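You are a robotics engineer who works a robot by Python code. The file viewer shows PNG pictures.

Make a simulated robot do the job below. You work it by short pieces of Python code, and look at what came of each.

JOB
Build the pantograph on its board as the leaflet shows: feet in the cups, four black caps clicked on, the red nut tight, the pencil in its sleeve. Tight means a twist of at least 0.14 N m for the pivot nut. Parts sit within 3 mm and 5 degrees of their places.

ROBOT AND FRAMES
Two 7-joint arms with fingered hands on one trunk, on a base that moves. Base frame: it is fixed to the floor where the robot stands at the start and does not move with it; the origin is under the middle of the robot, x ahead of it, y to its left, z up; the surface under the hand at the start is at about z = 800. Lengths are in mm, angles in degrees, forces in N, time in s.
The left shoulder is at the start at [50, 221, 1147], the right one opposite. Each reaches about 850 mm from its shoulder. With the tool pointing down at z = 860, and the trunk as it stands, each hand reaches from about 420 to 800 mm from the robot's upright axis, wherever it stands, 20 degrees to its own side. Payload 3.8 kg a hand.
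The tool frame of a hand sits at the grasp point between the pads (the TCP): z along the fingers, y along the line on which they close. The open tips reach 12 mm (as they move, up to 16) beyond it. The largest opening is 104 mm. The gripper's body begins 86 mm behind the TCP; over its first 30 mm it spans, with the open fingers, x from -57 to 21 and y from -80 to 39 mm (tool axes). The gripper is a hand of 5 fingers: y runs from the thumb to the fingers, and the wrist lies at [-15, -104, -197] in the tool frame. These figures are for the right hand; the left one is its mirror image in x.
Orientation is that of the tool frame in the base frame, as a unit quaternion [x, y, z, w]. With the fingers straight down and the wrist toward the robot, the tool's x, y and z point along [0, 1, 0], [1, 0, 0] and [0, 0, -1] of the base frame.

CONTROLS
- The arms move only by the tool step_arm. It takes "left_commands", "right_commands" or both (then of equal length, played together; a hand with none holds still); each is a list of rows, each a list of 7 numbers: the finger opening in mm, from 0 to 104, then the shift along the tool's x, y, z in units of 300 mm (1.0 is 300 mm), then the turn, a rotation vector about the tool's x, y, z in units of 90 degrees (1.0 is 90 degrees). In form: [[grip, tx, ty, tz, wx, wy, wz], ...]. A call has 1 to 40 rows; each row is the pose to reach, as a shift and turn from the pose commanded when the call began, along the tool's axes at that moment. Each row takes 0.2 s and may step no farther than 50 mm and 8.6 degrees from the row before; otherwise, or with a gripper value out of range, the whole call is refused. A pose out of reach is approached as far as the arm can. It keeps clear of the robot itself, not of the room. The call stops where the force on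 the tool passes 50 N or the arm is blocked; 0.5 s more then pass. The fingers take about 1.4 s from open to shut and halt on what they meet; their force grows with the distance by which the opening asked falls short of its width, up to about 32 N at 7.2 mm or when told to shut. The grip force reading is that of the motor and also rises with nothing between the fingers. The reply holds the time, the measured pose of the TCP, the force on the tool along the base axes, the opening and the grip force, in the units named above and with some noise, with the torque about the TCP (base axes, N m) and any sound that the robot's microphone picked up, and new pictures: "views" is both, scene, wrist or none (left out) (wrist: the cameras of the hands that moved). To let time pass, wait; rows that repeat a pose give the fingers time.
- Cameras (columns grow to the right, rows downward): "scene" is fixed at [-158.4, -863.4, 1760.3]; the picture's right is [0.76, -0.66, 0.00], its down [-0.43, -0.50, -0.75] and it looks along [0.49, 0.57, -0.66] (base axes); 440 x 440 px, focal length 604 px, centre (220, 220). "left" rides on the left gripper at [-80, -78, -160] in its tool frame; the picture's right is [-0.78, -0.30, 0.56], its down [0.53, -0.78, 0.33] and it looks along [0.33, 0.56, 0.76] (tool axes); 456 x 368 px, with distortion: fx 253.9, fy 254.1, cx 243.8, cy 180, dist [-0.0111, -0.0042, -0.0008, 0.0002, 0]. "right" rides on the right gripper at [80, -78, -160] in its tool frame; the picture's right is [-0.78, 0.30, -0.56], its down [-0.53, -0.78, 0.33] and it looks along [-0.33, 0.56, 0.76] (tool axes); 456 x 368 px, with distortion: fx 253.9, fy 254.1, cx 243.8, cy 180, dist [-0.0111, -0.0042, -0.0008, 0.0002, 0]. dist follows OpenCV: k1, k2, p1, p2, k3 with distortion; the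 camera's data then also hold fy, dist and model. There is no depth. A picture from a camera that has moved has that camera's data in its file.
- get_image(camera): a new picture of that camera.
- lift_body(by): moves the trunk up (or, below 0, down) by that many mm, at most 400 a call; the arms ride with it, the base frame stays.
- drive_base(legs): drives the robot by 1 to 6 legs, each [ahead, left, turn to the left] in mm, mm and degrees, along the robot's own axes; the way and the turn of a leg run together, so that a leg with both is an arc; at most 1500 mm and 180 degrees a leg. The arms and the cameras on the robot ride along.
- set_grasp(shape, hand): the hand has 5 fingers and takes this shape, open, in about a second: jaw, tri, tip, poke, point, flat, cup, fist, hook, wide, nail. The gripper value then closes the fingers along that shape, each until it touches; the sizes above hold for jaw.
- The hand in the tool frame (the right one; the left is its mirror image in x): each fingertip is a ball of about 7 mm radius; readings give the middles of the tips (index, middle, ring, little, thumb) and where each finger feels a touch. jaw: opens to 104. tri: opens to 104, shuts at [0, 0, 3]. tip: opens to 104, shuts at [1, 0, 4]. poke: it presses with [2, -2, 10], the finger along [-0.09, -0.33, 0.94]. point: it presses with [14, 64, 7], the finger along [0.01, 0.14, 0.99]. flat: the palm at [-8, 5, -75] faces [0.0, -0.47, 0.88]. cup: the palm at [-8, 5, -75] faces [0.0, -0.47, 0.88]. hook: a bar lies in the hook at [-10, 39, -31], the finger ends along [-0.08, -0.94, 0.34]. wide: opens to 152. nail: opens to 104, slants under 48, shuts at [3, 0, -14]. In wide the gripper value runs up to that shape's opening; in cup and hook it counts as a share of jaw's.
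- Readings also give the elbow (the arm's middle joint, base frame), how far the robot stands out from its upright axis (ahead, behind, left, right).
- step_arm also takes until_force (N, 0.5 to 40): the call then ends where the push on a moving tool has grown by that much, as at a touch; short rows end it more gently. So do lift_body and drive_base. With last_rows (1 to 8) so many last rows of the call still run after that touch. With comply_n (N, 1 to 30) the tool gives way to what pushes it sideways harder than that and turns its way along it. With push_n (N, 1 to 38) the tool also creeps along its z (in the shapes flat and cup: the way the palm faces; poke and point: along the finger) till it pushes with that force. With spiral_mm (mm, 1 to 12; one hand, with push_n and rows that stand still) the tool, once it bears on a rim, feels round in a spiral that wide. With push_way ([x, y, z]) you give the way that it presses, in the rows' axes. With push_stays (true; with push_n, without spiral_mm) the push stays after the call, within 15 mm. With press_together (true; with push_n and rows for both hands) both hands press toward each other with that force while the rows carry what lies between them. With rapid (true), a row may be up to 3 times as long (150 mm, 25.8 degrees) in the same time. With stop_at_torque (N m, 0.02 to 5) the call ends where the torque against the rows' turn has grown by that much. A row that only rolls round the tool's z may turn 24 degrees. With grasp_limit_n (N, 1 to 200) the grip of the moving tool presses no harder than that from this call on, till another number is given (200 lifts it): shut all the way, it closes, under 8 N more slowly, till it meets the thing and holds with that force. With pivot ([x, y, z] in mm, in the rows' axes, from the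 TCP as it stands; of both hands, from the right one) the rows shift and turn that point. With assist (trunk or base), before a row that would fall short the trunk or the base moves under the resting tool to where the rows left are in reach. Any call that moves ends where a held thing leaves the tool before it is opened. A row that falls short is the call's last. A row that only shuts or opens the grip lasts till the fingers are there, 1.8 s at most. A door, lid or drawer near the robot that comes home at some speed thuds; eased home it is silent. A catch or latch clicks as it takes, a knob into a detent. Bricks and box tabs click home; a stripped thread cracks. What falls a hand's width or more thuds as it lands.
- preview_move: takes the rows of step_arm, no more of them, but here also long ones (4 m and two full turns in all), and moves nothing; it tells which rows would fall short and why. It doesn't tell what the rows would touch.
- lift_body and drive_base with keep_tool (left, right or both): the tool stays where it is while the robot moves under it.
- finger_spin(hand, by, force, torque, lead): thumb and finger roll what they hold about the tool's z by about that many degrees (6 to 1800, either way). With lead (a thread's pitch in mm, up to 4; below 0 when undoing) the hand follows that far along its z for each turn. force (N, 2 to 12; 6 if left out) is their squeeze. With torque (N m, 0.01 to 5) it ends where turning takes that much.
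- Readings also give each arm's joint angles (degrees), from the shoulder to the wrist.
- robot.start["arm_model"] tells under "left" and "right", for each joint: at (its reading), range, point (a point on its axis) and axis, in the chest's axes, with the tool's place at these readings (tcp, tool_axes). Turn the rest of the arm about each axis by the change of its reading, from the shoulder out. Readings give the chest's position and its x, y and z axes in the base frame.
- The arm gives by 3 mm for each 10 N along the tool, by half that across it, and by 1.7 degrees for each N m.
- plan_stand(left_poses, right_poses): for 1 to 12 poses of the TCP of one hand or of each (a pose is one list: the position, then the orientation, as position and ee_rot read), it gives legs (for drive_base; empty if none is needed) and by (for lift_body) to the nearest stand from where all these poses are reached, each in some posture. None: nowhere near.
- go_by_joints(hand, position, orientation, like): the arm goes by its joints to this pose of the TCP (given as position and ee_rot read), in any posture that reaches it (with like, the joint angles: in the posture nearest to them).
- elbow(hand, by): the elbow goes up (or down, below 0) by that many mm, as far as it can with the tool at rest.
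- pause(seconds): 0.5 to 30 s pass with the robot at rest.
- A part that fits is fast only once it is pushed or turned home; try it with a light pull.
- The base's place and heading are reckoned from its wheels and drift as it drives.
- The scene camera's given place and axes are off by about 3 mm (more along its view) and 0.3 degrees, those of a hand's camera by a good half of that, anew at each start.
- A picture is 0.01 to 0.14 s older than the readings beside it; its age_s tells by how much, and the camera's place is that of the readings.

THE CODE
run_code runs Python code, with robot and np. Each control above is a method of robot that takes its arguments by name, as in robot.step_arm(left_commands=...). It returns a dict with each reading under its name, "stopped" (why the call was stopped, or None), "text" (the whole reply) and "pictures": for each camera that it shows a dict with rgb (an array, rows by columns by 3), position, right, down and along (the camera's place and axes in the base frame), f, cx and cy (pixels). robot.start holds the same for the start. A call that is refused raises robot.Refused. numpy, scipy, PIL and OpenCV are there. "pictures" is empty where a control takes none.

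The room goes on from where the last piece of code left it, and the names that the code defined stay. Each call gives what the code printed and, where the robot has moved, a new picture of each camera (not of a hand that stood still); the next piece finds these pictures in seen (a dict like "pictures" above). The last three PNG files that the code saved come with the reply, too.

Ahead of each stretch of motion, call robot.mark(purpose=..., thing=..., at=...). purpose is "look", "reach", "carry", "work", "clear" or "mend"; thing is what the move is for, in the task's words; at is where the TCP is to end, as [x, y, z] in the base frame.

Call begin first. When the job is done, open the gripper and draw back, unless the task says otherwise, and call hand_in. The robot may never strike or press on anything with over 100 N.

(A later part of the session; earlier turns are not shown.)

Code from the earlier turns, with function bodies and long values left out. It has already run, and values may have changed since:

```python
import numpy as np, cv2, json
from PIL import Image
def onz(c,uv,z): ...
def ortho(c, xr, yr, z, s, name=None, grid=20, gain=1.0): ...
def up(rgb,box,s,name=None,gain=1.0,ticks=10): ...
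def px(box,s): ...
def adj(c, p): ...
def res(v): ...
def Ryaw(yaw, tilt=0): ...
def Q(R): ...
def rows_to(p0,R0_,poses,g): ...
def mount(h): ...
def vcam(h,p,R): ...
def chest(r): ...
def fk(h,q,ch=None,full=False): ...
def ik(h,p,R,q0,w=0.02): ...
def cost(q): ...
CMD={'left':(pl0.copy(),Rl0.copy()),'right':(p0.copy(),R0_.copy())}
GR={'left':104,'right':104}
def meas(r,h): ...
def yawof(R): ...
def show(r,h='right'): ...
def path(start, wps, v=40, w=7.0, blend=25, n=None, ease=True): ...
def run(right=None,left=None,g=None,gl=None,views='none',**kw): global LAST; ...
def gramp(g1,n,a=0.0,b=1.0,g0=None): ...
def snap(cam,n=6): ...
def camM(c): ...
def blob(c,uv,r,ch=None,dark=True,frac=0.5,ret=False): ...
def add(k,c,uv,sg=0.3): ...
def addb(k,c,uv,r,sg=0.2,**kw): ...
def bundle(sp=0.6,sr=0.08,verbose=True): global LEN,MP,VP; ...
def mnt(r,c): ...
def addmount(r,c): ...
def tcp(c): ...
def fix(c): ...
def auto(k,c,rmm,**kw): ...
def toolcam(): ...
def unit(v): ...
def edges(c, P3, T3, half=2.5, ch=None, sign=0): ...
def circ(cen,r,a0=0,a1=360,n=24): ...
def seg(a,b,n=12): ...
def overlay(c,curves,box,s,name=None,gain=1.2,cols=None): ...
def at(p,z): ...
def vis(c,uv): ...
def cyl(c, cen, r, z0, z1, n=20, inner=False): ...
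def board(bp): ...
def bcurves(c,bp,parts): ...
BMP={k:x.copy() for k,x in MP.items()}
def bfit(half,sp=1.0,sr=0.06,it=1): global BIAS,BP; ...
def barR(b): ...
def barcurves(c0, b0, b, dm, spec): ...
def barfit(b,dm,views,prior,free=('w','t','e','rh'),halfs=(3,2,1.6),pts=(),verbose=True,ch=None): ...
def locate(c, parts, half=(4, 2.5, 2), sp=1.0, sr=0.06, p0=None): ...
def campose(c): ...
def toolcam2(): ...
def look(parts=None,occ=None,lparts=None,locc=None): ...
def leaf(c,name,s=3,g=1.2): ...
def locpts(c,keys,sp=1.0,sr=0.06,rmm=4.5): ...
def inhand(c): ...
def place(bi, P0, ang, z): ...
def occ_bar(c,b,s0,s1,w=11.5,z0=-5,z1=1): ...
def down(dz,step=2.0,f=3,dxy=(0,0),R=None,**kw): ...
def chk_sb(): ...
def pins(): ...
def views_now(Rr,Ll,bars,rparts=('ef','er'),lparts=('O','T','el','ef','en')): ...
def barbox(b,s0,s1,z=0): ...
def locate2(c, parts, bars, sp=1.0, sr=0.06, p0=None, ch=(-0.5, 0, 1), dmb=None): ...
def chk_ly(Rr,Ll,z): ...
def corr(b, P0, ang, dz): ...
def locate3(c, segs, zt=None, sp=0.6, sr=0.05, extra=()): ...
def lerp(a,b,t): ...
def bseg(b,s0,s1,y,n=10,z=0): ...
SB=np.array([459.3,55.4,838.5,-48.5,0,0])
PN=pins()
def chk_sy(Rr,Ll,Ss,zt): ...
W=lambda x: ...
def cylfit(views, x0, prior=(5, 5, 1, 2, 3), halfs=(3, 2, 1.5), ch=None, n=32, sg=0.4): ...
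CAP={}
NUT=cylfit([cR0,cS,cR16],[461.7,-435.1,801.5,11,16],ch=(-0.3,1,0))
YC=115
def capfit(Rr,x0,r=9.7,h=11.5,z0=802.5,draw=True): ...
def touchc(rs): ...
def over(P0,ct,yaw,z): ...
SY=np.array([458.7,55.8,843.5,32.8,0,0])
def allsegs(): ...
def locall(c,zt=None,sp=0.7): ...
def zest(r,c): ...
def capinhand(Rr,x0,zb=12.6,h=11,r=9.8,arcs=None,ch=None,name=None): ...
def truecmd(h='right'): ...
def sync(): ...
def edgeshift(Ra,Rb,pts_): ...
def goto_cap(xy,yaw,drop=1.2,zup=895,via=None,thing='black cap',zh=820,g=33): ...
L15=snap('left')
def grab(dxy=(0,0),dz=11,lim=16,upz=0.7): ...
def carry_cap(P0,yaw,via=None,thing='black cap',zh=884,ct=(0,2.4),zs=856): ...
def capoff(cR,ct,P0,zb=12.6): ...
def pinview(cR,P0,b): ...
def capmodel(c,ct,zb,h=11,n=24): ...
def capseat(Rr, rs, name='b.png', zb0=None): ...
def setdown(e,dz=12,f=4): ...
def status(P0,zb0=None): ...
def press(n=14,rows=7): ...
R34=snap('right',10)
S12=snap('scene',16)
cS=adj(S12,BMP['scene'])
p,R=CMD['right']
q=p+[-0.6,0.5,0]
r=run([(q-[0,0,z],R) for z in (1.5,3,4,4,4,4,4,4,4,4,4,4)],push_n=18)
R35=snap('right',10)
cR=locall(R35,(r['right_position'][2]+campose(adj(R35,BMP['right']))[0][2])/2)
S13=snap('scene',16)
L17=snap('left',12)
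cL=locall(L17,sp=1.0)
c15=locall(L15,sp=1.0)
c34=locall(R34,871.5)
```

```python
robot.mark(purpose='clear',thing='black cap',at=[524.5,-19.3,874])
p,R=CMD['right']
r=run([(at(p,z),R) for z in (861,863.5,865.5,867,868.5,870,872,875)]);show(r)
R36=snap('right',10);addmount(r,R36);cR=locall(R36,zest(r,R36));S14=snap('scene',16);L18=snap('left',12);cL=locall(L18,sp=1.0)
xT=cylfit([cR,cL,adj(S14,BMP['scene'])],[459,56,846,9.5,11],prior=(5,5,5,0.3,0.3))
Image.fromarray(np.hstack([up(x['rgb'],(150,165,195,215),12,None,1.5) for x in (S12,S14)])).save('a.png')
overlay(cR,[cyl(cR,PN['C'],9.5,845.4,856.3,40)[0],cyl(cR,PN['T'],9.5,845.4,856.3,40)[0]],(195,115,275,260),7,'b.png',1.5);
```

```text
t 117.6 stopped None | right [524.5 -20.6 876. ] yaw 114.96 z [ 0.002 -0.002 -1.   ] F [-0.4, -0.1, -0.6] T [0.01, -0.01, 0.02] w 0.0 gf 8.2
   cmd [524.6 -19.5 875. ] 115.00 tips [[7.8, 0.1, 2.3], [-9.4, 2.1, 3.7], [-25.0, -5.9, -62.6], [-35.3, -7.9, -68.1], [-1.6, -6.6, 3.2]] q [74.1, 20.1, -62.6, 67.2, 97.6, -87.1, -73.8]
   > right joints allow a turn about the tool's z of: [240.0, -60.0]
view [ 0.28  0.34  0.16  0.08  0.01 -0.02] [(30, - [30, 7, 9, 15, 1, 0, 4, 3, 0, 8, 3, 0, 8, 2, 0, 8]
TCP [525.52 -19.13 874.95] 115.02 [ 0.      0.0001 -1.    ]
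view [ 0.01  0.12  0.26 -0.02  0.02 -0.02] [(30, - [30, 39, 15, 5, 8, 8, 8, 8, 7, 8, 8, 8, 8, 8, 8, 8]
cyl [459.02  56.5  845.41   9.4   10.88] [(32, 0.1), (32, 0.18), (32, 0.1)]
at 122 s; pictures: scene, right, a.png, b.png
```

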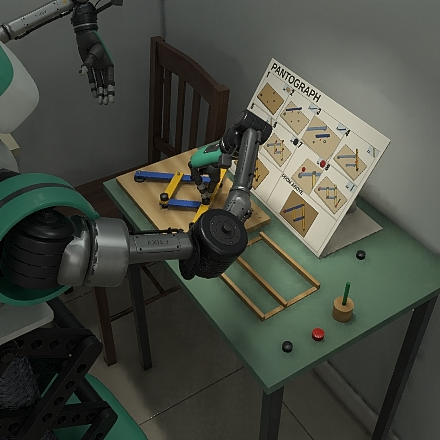

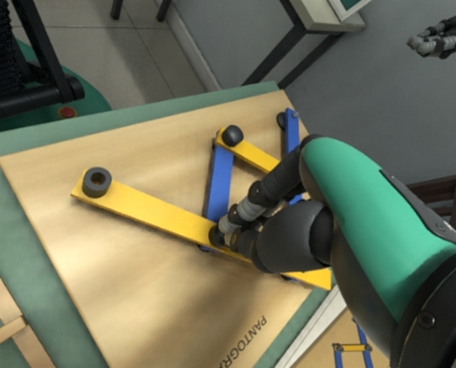

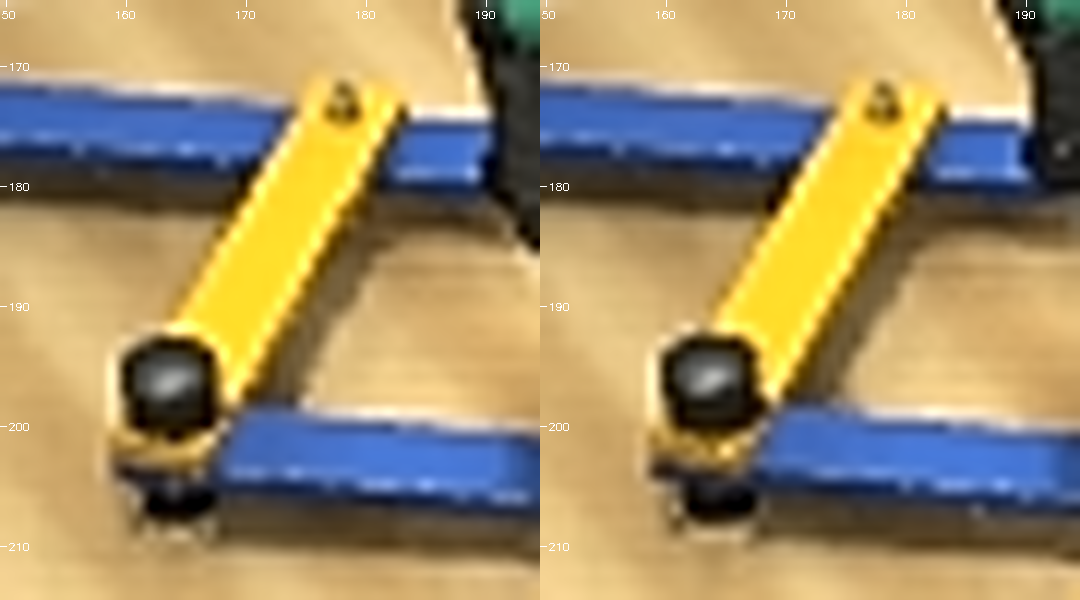

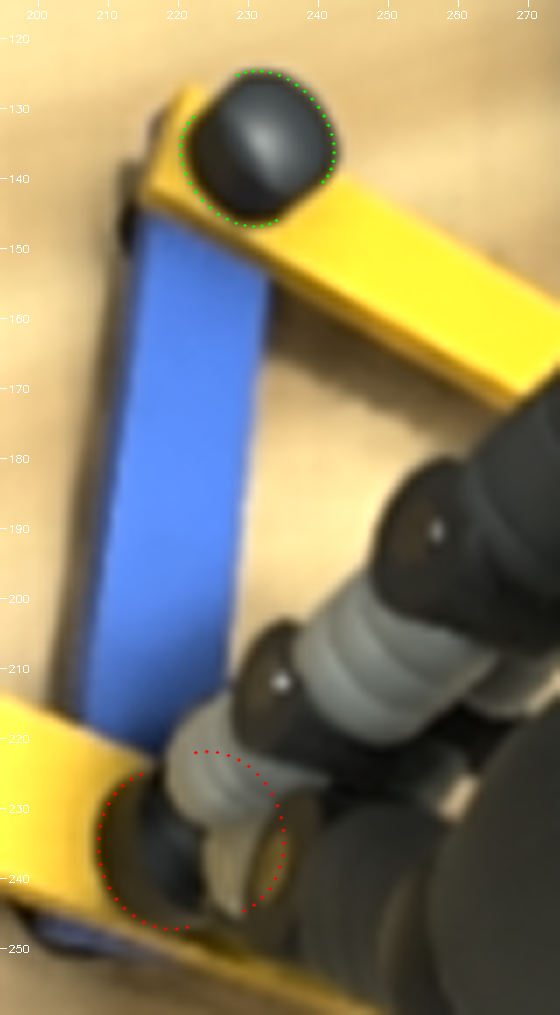

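```python
PN['T']=np.array([458.9,56.3,838.5]);SB[:2]=PN['T'][:2];SY[:2]=PN['T'][:2];SY[3]=32.6
def reach(xy,yaw,zup=897,via=None,thing='black cap',zh=820,g=33,zm=885,zend=813,ga=0.1,gb=0.6):
    p,R=CMD['right'];gp=(at(xy,zh),Ryaw(yaw))
    ps=path(CMD['right'],[(at(p,zup),R)]+(via or [])+[(at(gp[0],zm),gp[1]),gp],v=36,w=7,blend=24);ps+=[ps[-1]]
    pv=robot.preview_move(right_commands=rows_to(*CMD['right'],ps,g))['text'];print(len(ps),pv[:100]);assert 'fall short' not in pv
    robot.mark(purpose='reach',thing=thing,at=[xy[0],xy[1],zend])
    r=run(ps,g=gramp(g,len(ps),ga,gb));show(r);return r
r=reach((397.9,-416.6),YC)
R37=snap('right');addmount(r,R37);dz=campose(adj(R37,BMP['right']))[0][2]-zest(r,R37)
x,e=capfit(R37,CAP[3],z0=800.4+dz,r=9.8,h=11)
L19=snap('left',12);S15=snap('scene',16);cL=locall(L19,sp=1.0);cS=adj(S15,BMP['scene'])
for k in 'TC': cylfit([cL,cS],[*PN[k][:2],845.4,9.4,10.9],prior=(5,5,5,0.3,0.3))
up(L19['rgb'],(340,20,456,170),7,'b.png',1.5);up(S15['rgb'],(150,165,230,240),12,'c.png',1.4);
```

```text
18 every row is in reach
right fingertips at the last pose, as now bent (base frame): [[391.0, -420.0, 
t 127.5 stopped None | right [ 397.6 -414.5  817.8] yaw 115.07 z [ 0.  0. -1.] F [0.1, 0.8, -0.7] T [-0.02, -0.01, 0.02] w 33.0 gf 0.1
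   cmd [ 397.9 -416.6  820. ] 115.00 tips [[9.5, 23.2, 3.6], [-8.0, 23.0, 4.3], [-25.2, -7.5, -54.4], [-35.5, -7.8, -62.3], [0.6, -23.5, 3.1]] q [50.7, 73.9, -53.5, 80.6, 113.9, -93.4, -113.8]
   > right joints allow a turn about the tool's z of: [90.0, -80.0]
cyl [ 398.86 -412.68  799.58    9.74   10.81] [(3, 0.28)]
TCP [ 395.99 -415.41  817.67] offset [2.87 2.73] in tool [-3.76  1.26 -0.01]
view [ 0.04  0.11  0.38 -0.02  0.02 -0.03] [(30, - [30, 39, 15, 5, 8, 8, 8, 8, 8, 8, 8, 8, 8, 8, 8, 8]
cyl [459.05  56.42 845.21   9.2   10.86] [(32, 0.09), (32, 0.1)]
cyl [524.53 -18.54 845.43   9.16  10.83] [(32, 0.1), (32, 0.1)]
at 128 s; pictures: scene, right, a.png, b.png, c.png
```

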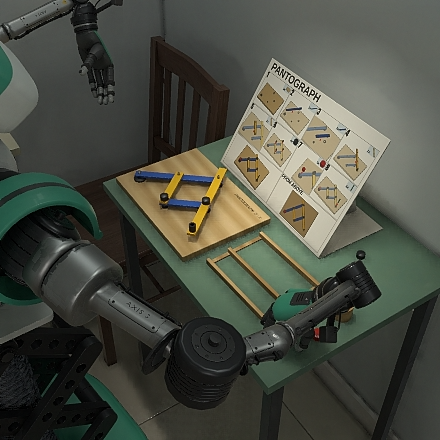

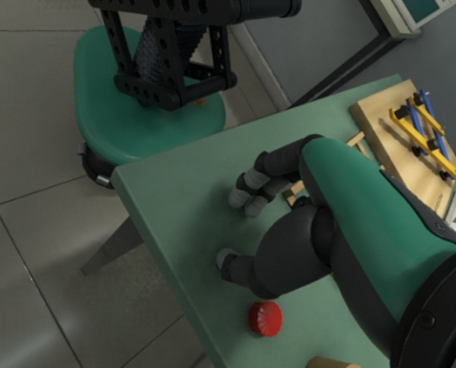

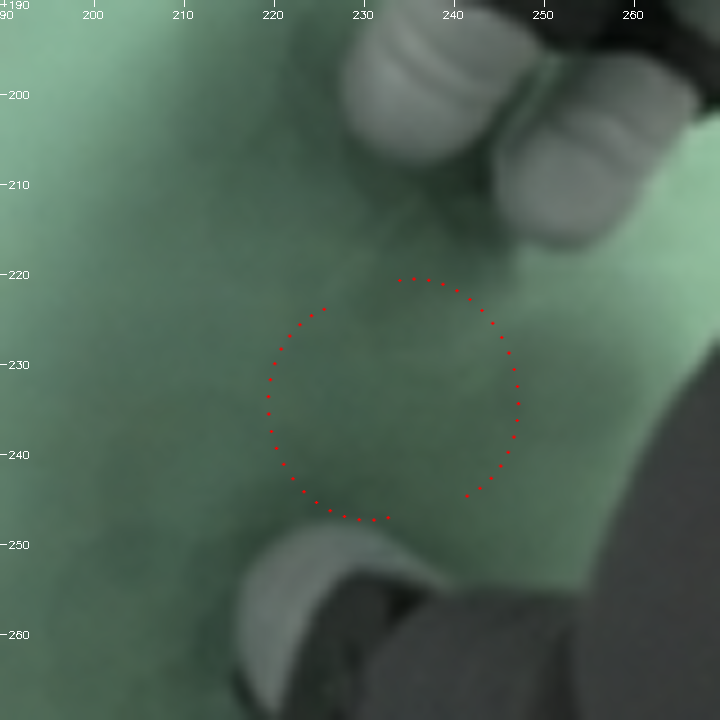

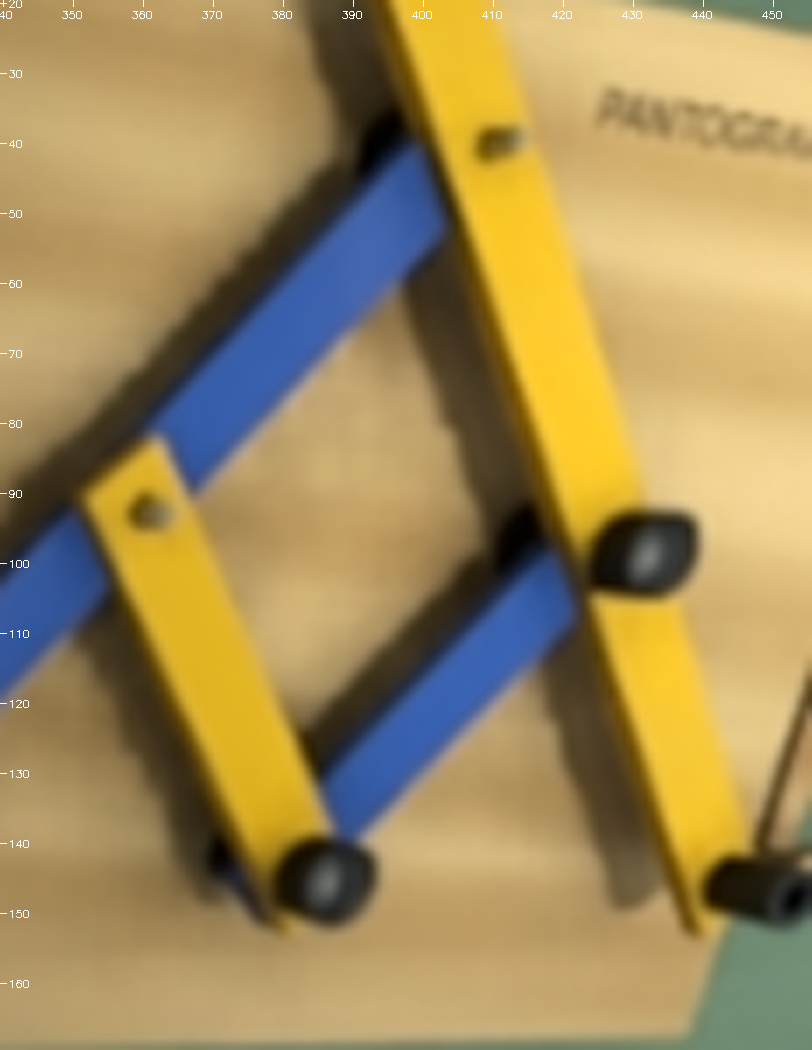

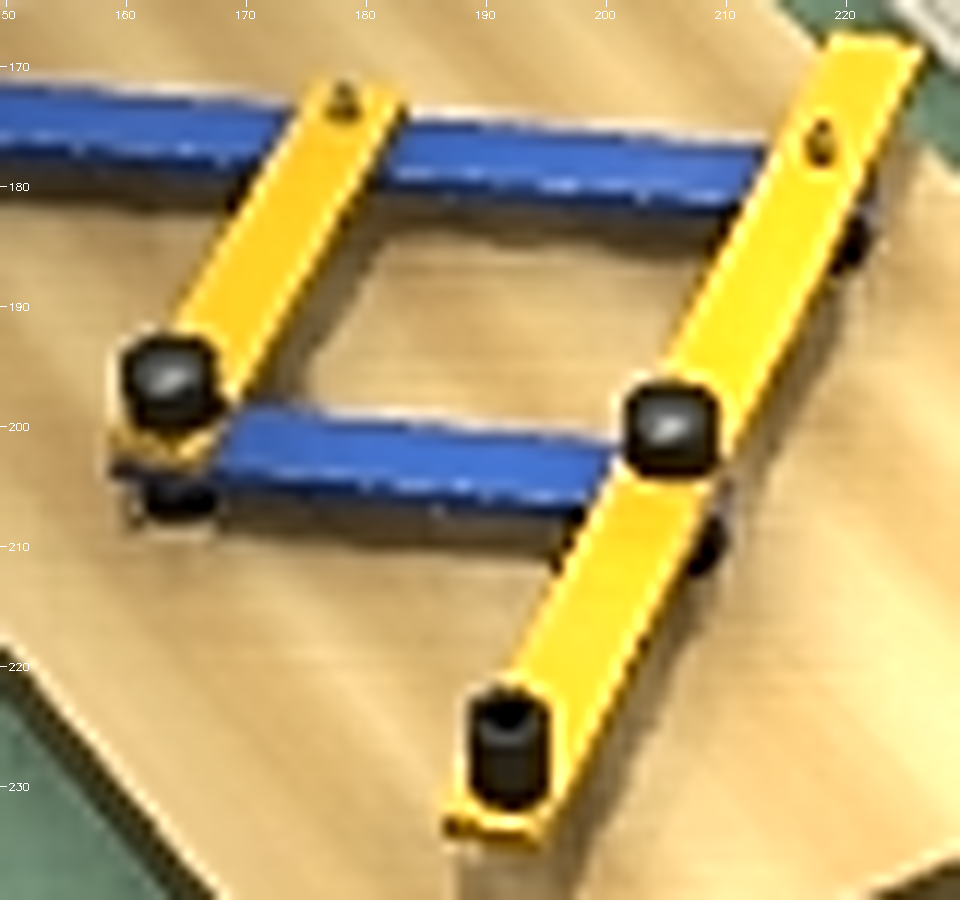

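```python
print(r['text'])
c=adj(R37,BMP['right']);overlay(c,[cyl(c,NUT,10.5,801,817)[0],np.array([[309,-454.2,802.3]]),cyl(c,CAP[3],10,801,812)[0]],(0,0,456,368),2.6,'a.png',1.6)
cS=adj(S15,BMP['scene']);overlay(cS,[cyl(cS,CAP[3],10,801,812)[0]],(180,220,440,440),4.5,'b.png',1.6)
up(S14['rgb'],(180,220,440,440),4.5,'c.png',1.6);
print([(p.round().tolist()) for p,R in path((np.array([524.6,-19.5,875]),Ryaw(115)),[((524.6,-19.5,897),Ryaw(115)),((397.9,-416.6,885),Ryaw(115)),((397.9,-416.6,820),Ryaw(115))],v=36,w=7,blend=24)])
```

```text
time_s: 127.5
left_position: [472.5, 331.1, 1021.7]
left_ee_rot: [0.453, 0.715, -0.522, -0.109]
left_ft_force: [0.2, -0.3, -1.1]
left_ft_torque: [-0.06, -0.02, 0.0]
left_grip_width: 103.7
left_grasp_force: 0.0
left_shape: jaw
left_fingertips: [[-5.8, 58.8, 2.7], [11.2, 59.3, 3.9], [28.3, 60.6, 0.3], [42.7, 56.7, -18.5], [0.1, -58.4, 2.1]]
left_joint angles: [84.6, 62.0, -62.7, 69.8, -69.4, 108.4, -133.9]
left_elbow: [207.8, 468.0, 1127.4]
right_position: [397.6, -414.5, 817.8]
right_ee_rot: [-0.217, 0.976, 0.0, 0.0]
right_ft_force: [0.1, 0.8, -0.7]
right_ft_torque: [-0.02, -0.01, 0.02]
right_grip_width: 33.0
right_grasp_force: 0.1
right_shape: tri
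right_fingertips: [[9.5, 23.2, 3.6], [-8.0, 23.0, 4.3], [-25.2, -7.5, -54.4], [-35.5, -7.8, -62.3], [0.6, -23.5, 3.1]]
right_joint angles: [50.7, 73.9, -53.5, 80.6, 113.9, -93.4, -113.8]
right_elbow: [131.8, -496.2, 1083.8]
right joints allow a turn about the tool's z of: [90.0, -80.0]
trunk travel left (down, up): [-226.0, 230.0]
robot x, y, heading: [-0.5, -3.0, -0.0]
stands out: [581.0, 316.0, 526.0, 557.0]
chest position: [10.4, 0.1, 1155.3]
chest axes: [[0.9903, 0.0, -0.1387], [0.0, 1.0, -0.0001], [0.1387, 0.0001, 0.9903]]
[[525.0, -20.0, 887.0], [518.0, -39.0, 896.0], [508.0, -73.0, 895.0], [497.0, -107.0, 894.0], [486.0, -141.0, 893.0], [475.0, -174.0, 892.0], [464.0, -208.0, 891.0], [454.0, -242.0, 890.0], [443.0, -276.0, 889.0], [432.0, -310.0, 888.0], [421.0, -343.0, 887.0], [411.0, -377.0, 886.0], [401.0, -407.0, 881.0], [398.0, -417.0, 855.0], [398.0, -417.0, 829.0], [398.0, -417.0, 820.0]]
at 128 s; pictures: a.png, b.png, c.png
```

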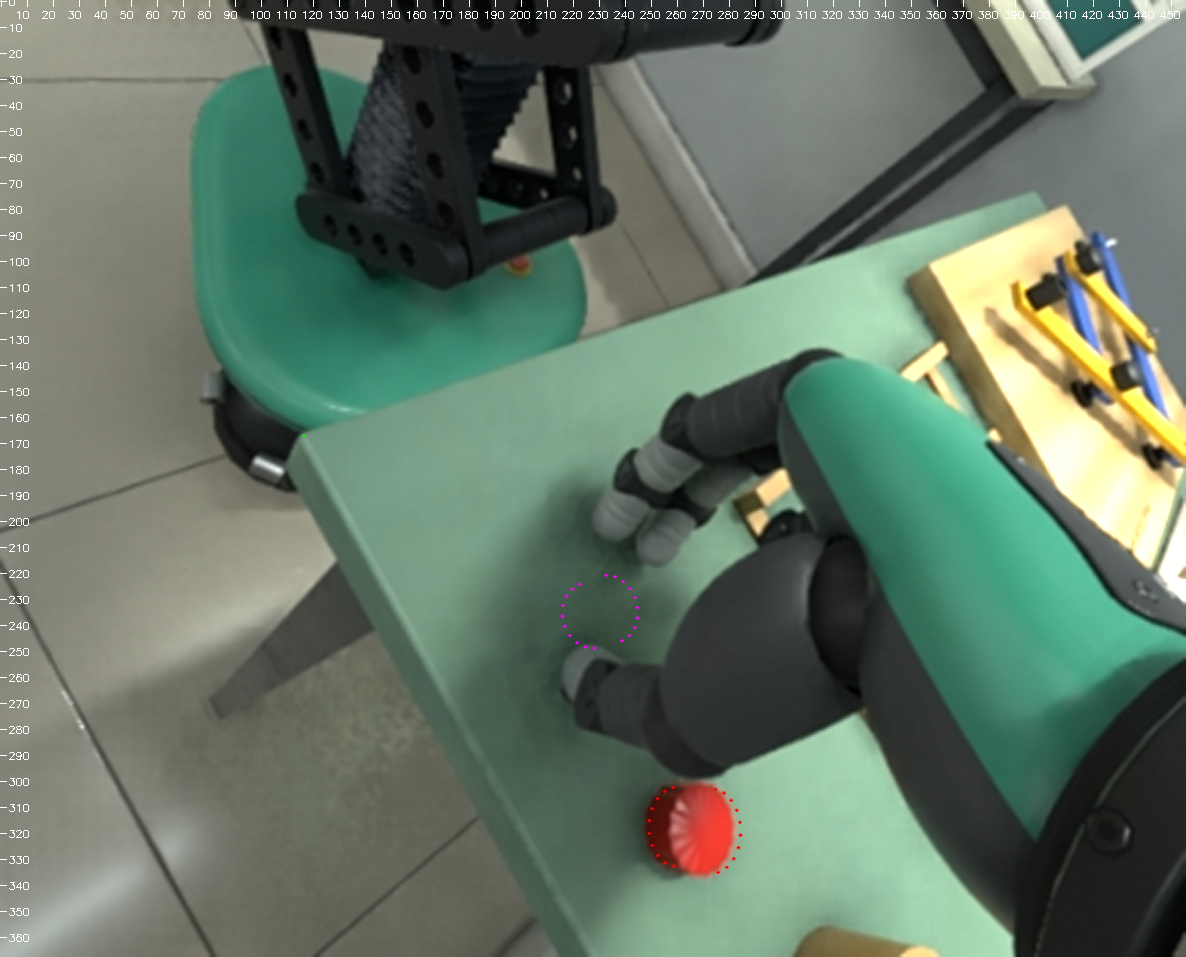

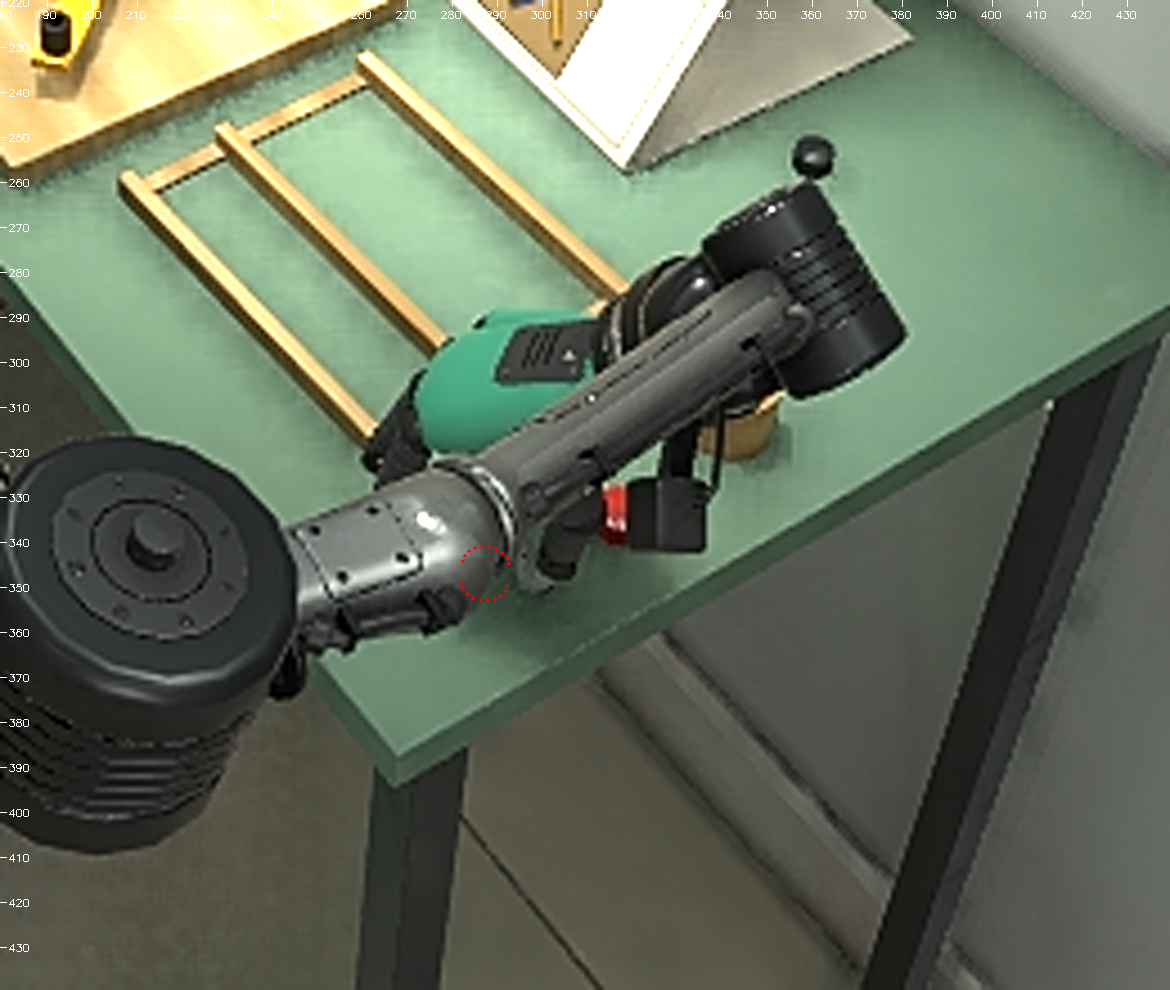

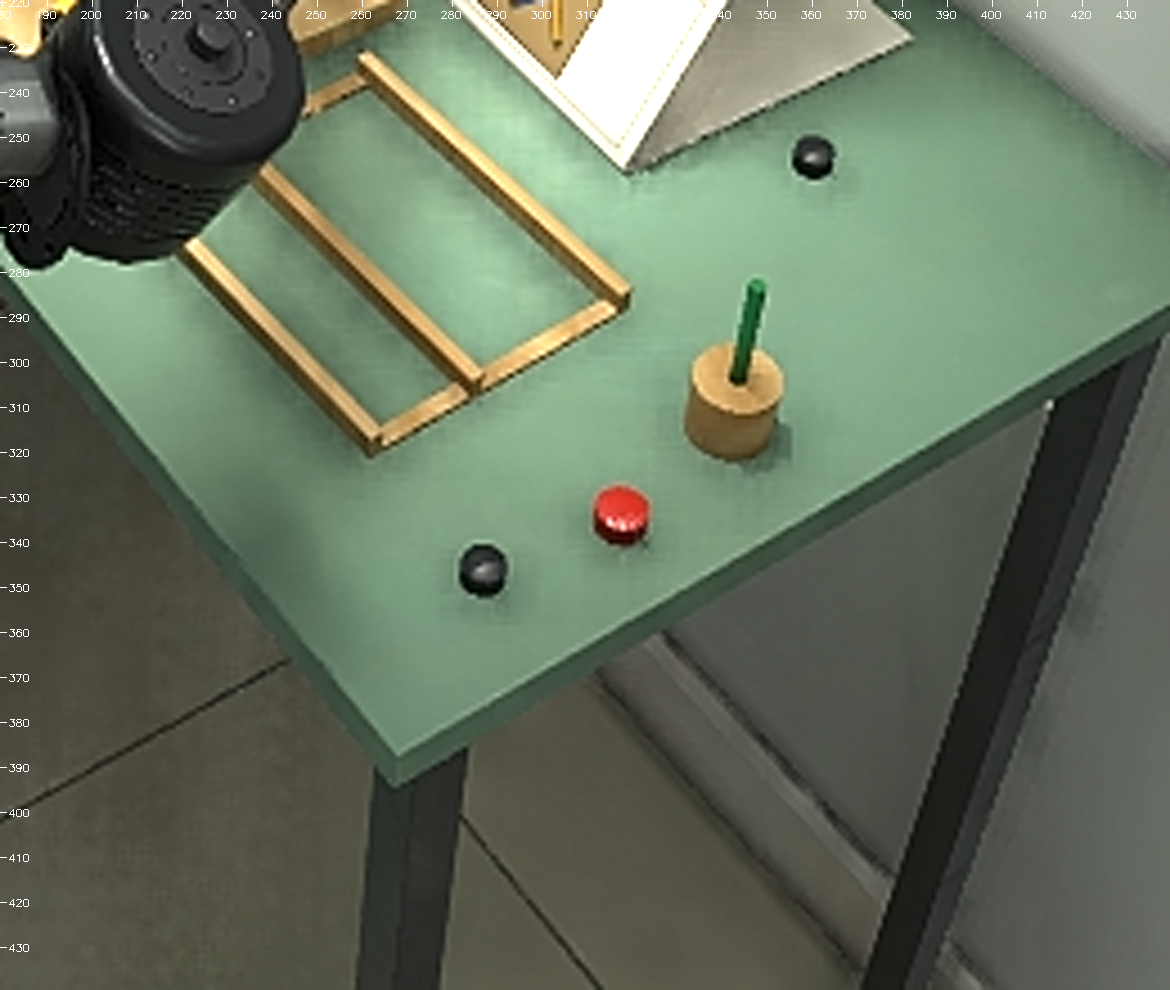

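```python
print(truecmd(),CMD['right'][0])
p,R=CMD['right'];tg=(at(p,885),R)
robot.mark(purpose='mend',thing='black cap: find where it lies',at=tg[0].tolist())
r=run(path(CMD['right'],[tg],v=22)+[tg],views='both');show(r)
R38=snap('right');addmount(r,R38);S16=snap('scene',10)
up(R38['rgb'],(0,0,456,368),2.6,'a.png',1.6);up(S16['rgb'],(180,220,440,440),4.5,'b.png',1.6);
```

```text
(array([ 398.27854776, -416.51942155,  819.935     ]), array([0.45752696, 0.20163304, 0.3720215 ])) [ 397.9 -416.6  820. ]
t 128.9 stopped None | right [ 397.1 -414.9  882.7] yaw 114.96 z [ 0.002 -0.002 -1.   ] F [0.1, 0.4, 0.8] T [-0.03, -0.02, -0.03] w 33.0 gf 0.1
   cmd [ 397.9 -416.6  885. ] 115.00 tips [[9.5, 23.2, 3.6], [-8.0, 23.0, 4.3], [-25.2, -7.5, -54.4], [-35.5, -7.8, -62.3], [0.6, -23.5, 3.1]] q [54.5, 77.0, -49.5, 84.6, 116.2, -99.7, -108.5]
   > right joints allow a turn about the tool's z of: [100.0, -80.0]
at 129 s; pictures: scene, right, a.png, b.png
```

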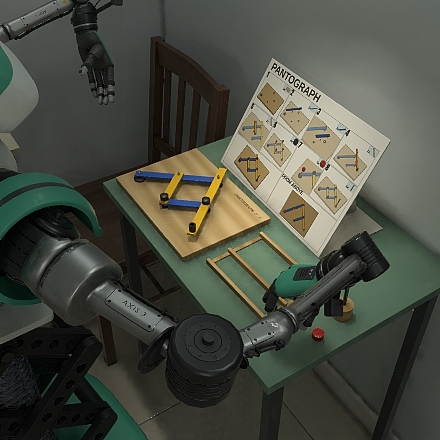

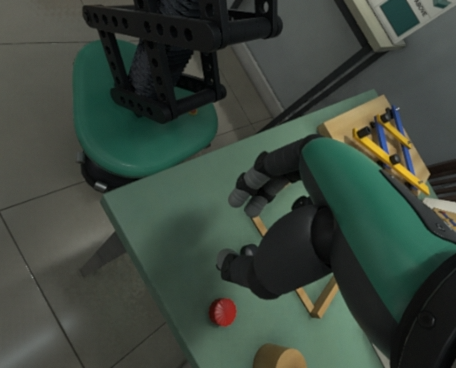

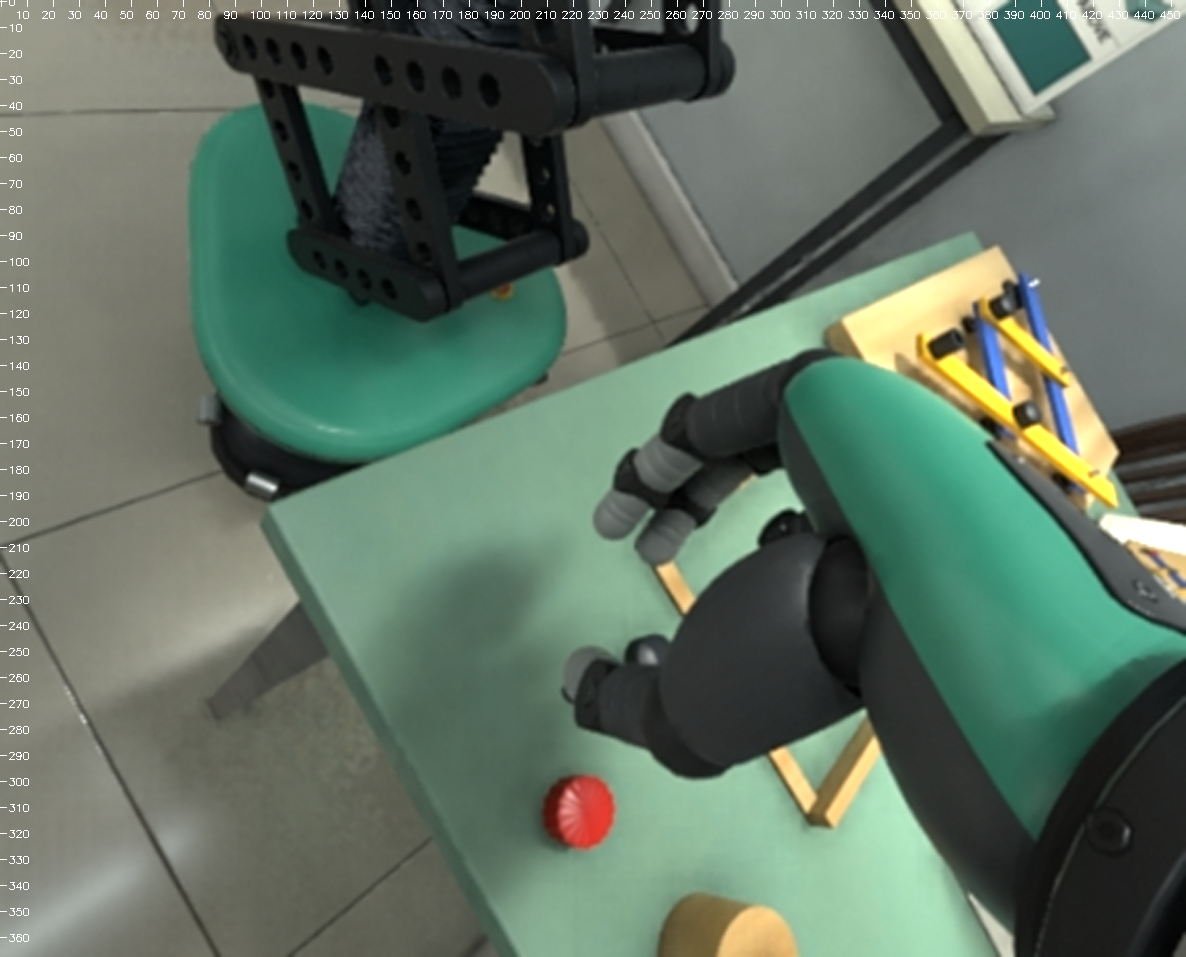

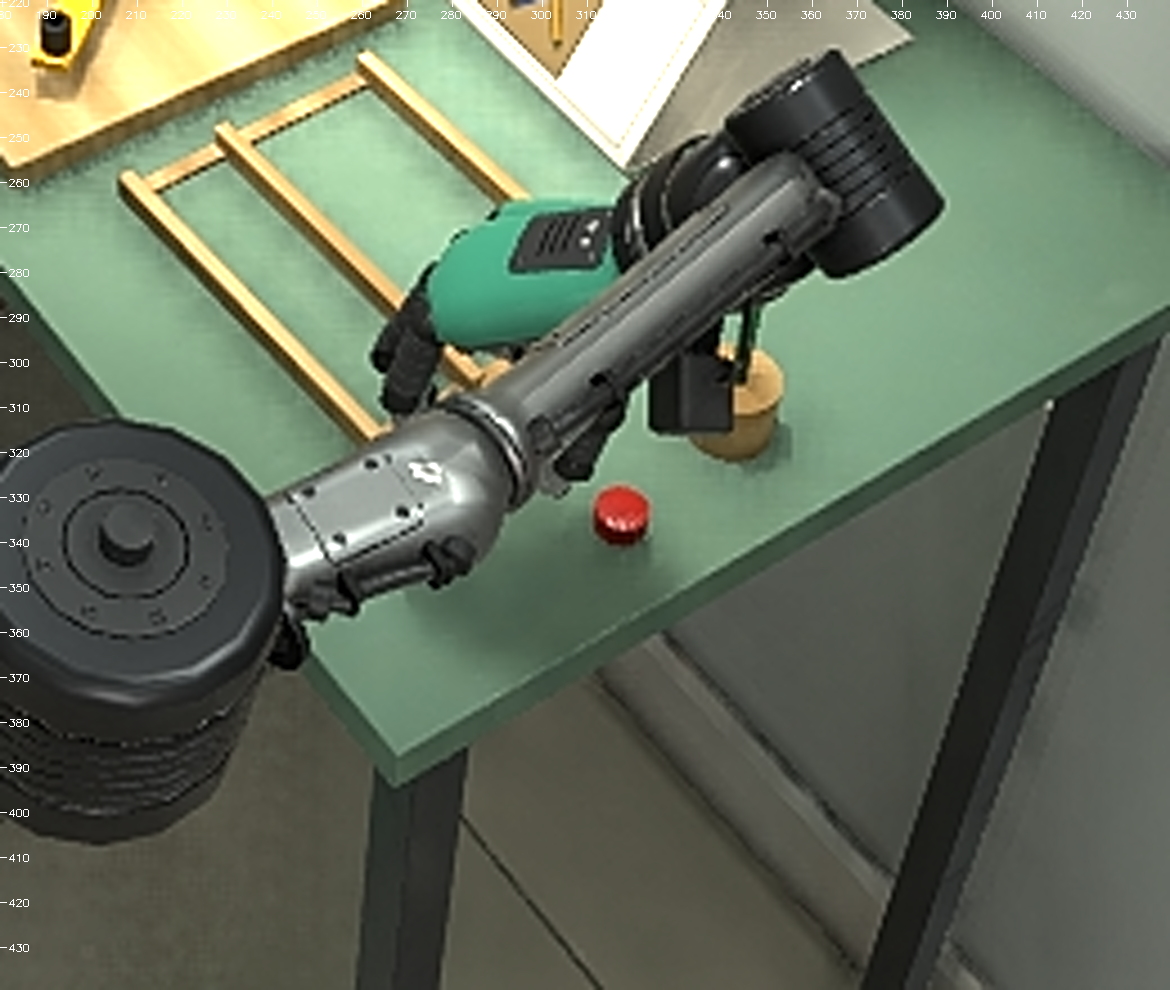

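```python
c=adj(R38,BMP['right']);print(campose(c)[0]);w=onz(c,(250,252.5),808);print(w)
Rm=snap('right',12)
overlay({**c,'rgb':Rm['rgb']},[cyl(c,w,10,800.4,812.4,40)[0]],(225,228,275,278),18,'a.png',2.2)
cN=cylfit([c,adj(R37,BMP['right']),adj(S16,BMP['scene'])],NUT,prior=(5,5,1,2,3),ch=(-0.3,1,0))
```

```text
[ 397.9904084  -415.75821457  882.84640199]
[ 444.78180052 -372.13923508  808.        ]
cyl [ 463.34 -434.26  799.14   11.66   11.94] [(32, 0.25), (32, 0.4), (32, 0.5)]
at 129 s; pictures: a.png
```

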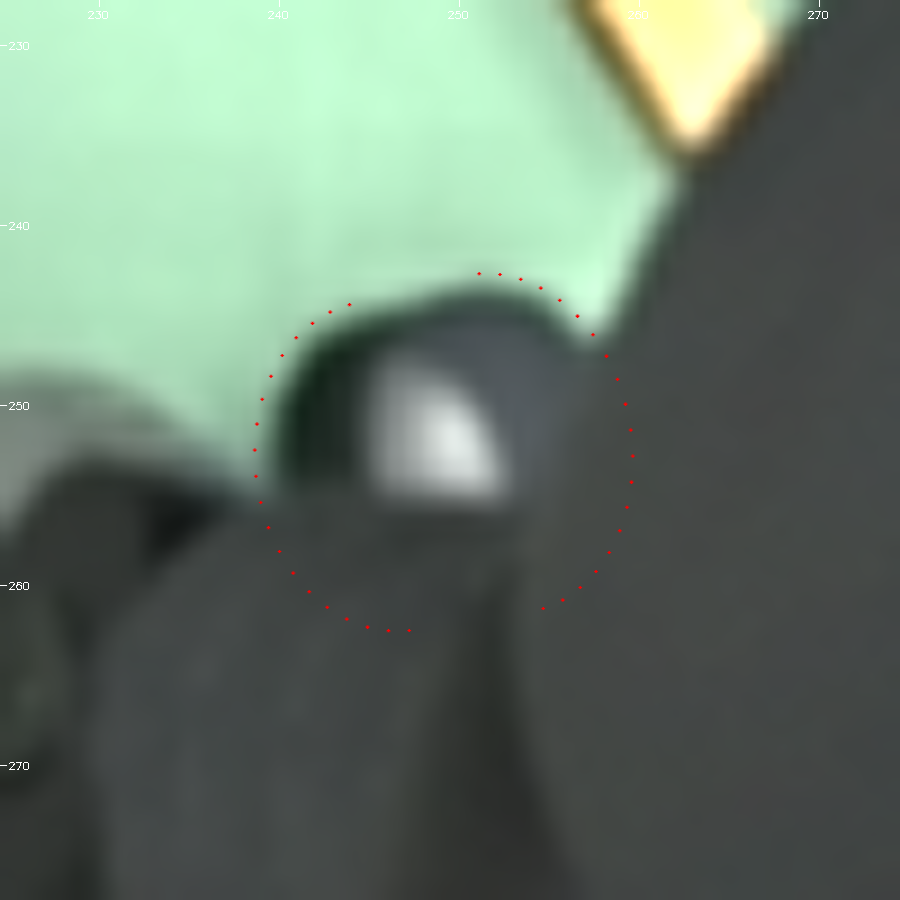

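```python
CAP[3]=np.array([446.3,-372.3,800.4,10,12]);NUT=cN
R=Ryaw(108);tg=(at(CAP[3][:2]-4*R[:2,1]-[-0.3,1.3],828),R)
robot.mark(purpose='reach',thing='black cap',at=[tg[0][0],tg[0][1],813])
ps=path(CMD['right'],[(at(tg[0],868),R),tg],v=20,blend=15)+[tg]
r=run(ps,g=gramp(30,len(ps),0,0.2));show(r)
R39=snap('right');addmount(r,R39);dz=campose(adj(R39,BMP['right']))[0][2]-(r['right_position'][2]+campose(adj(R39,BMP['right']))[0][2])/2
x,e=capfit(R39,CAP[3],z0=800.4+dz,r=9.8,h=11)
```

```text
t 130.9 stopped None | right [ 447.9 -378.1  826.4] yaw 108.06 z [-0.     0.002 -1.   ] F [-1.0, 0.0, 0.1] T [-0.01, 0.01, 0.02] w 30.8 gf 0.1
   cmd [ 447.8 -377.4  828. ] 108.00 tips [[9.4, 21.4, 3.7], [-9.4, 21.9, 2.9], [-25.2, -7.5, -54.4], [-35.5, -7.8, -62.3], [0.1, -23.1, 3.5]] q [54.3, 64.9, -50.5, 75.9, 109.9, -93.1, -103.2]
   > right joints allow a turn about the tool's z of: [80.0, -90.0]
cyl [ 445.13 -371.12  800.35    9.73   11.17] [(32, 0.1)]
TCP [ 447.86 -376.65  826.3 ] offset [-2.73  5.53] in tool [0.88 6.11 0.  ]
at 131 s; pictures: scene, right, a.png
```

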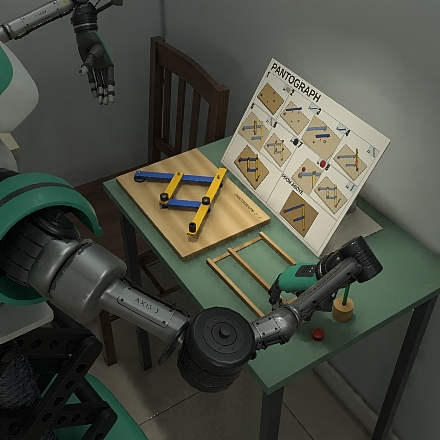

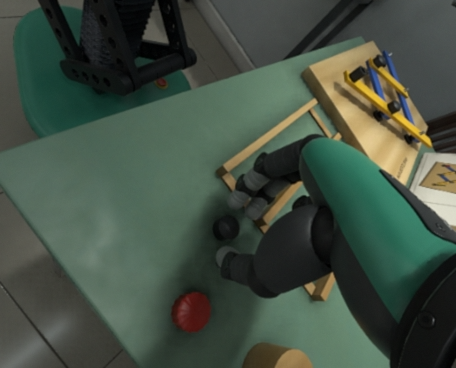

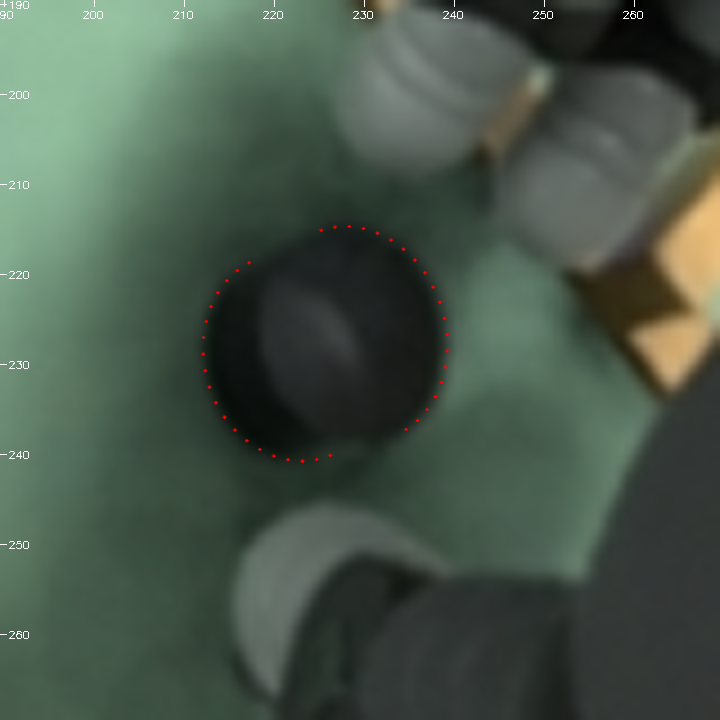

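```python
def grab(dxy=(0,0),dz=11,lim=16,upz=0.7,hold=3):
    g=GR['right'];r=down(dz,2.0,2,dxy);show(r)
    if not r['stopped']: raise RuntimeError('no touch')
    zt=r['right_position'][2];p=sync();R=CMD['right'][1]
    r=run([(p+[0,0,upz],R)]*(2+hold),g=[g]+[0]*(1+hold),grasp_limit_n=lim);show(r)
    c=snap('right',8);addmount(r,c);z=(r['right_position'][2]+campose(adj(c,BMP['right']))[0][2])/2;print('grip z',round(z,2));return r,c
r,R40=grab((-0.8,0.8),dz=19,lim=20)
ct,zb=capseat(R40,[r])
```

```text
t 133.4 stopped stopped in row 10 (right hand): the force on the tool changed by as much as was asked; the commanded pose now lies on the row's line, as far along as the tool got | right [ 445.5 -376.4  811.2] yaw 108.06 z [ 0.  0. -1.] F [0.1, 1.0, 1.0] T [0.01, 0.0, -0.01] w 31.2 gf 0.0
   cmd [ 447.  -376.6  811.2] 108.00 tips [[9.4, 21.4, 3.7], [-9.4, 21.9, 2.9], [-25.2, -7.5, -54.4], [-35.5, -7.8, -62.3], [0.1, -23.1, 3.5]] q [53.0, 64.2, -50.7, 75.1, 109.3, -91.9, -104.4]
   > right_touch: [-, -, -, -, [3.7, -25.8, 11.7]]
   > right joints allow a turn about the tool's z of: [80.0, -90.0]
   > stopped in row 10 (right hand): the force on the tool changed by as much as was asked; the commanded pose now lies on the row's line, as far along as the tool got
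commanded [ 447.1  -376.35  812.5 ] [0.34 0.3  0.62]
t 135.5 stopped None | right [ 445.7 -375.1  813. ] yaw 108.06 z [-0.     0.002 -1.   ] F [0.1, 0.0, 0.4] T [0.0, -0.01, 0.03] w 12.0 gf 13.7
   cmd [ 447.1 -376.4  813.2] 108.00 tips [[9.4, 12.2, 3.8], [-9.5, 11.5, 4.1], [-25.1, -7.0, -60.7], [-36.1, -8.6, -67.3], [1.8, -15.4, 2.7]] q [53.0, 64.3, -50.6, 75.3, 109.4, -91.9, -104.3]
   > left_mean force: [0.23, -0.19, -0.07]
   > right_mean force: [-0.34, 0.2, 0.35]
   > right_touch: [[6.0, 8.0, 3.9], [-6.2, 7.0, 3.7], -, -, [0.8, -10.3, 2.8]]
   > right joints allow a turn about the tool's z of: [80.0, -90.0]
grip z 813.37
in hand by camera [0.46 0.98] 34 0.2
in hand by camera [0.82 0.56] 34 0.25
touch [0.99 0.76] zb 11.71
at 135 s; pictures: scene, right, b.png
```

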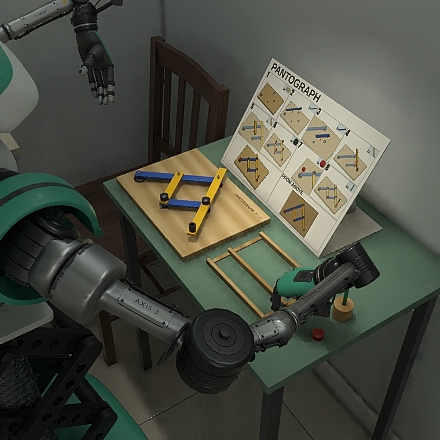

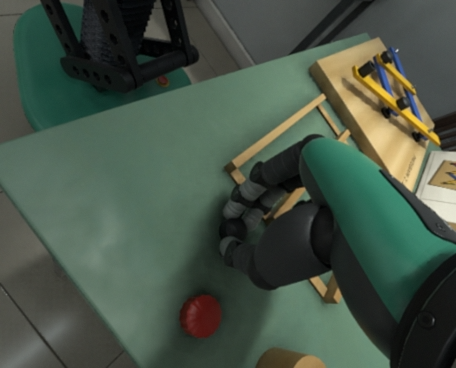

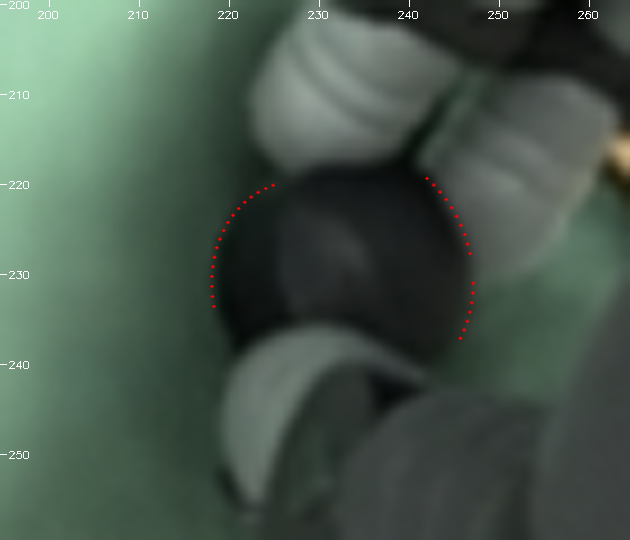

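```python
r=carry_cap(PN['A'],114,ct=(0.3,1.5))
R41=snap('right',10);addmount(r,R41)
def zm(r,c): return (r['right_position'][2]+campose(adj(c,BMP['right']))[0][2])/2
cR=locall(R41,zm(r,R41));RT=[r];ct,zb=capseat(R41,RT);e=capoff(cR,ct,PN['A'],zb)
pinview(cR,PN['A'],SY)
```

```text
20 every row is in reach
right fingertips at the last pose, as now bent (base frame): [[531.0, 116.0, 841.0], [547.0, 123.0, 841.0], [570.0, 112.0, 906.0
t 139.7 stopped None | right [545.8 110.1 884.8] yaw 114.01 z [-0.003  0.003 -1.   ] F [0.4, 0.2, -0.5] T [0.03, 0.0, 0.01] w 10.6 gf 20.3
   cmd [543.9 108.9 884. ] 114.00 tips [[8.7, 10.7, 3.6], [-8.9, 10.9, 4.0], [-25.2, -4.1, -65.1], [-36.6, -5.2, -71.3], [0.6, -13.1, 2.8]] q [83.0, -4.7, -68.3, 38.6, 98.6, -82.0, -76.0]
   > right_touch: [[6.3, 8.1, 3.8], [-6.9, 8.3, 4.2], -, -, [0.3, -9.7, 2.7]]
   > right joints allow a turn about the tool's z of: [170.0, 0.0]
view [-0.48 -0.03  0.42  0.05 -0.06 -0.01] [(18, 0 [18, 13, 9, 6, 8, 8, 8, 0, 0, 8, 8, 8, 8, 8, 1]
TCP [545.27 110.39 884.57] 113.96 [-0.0022  0.0001 -1.    ]
in hand by camera [0.35 1.1 ] 34 0.19
in hand by camera [-0.03  1.54] 34 0.15
touch [0.04 1.56] zb 13.3
cap bottom [544.65 111.81 871.27] offset [1.65 1.67]
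at 140 s; pictures: scene, right, b.png, a.png
```

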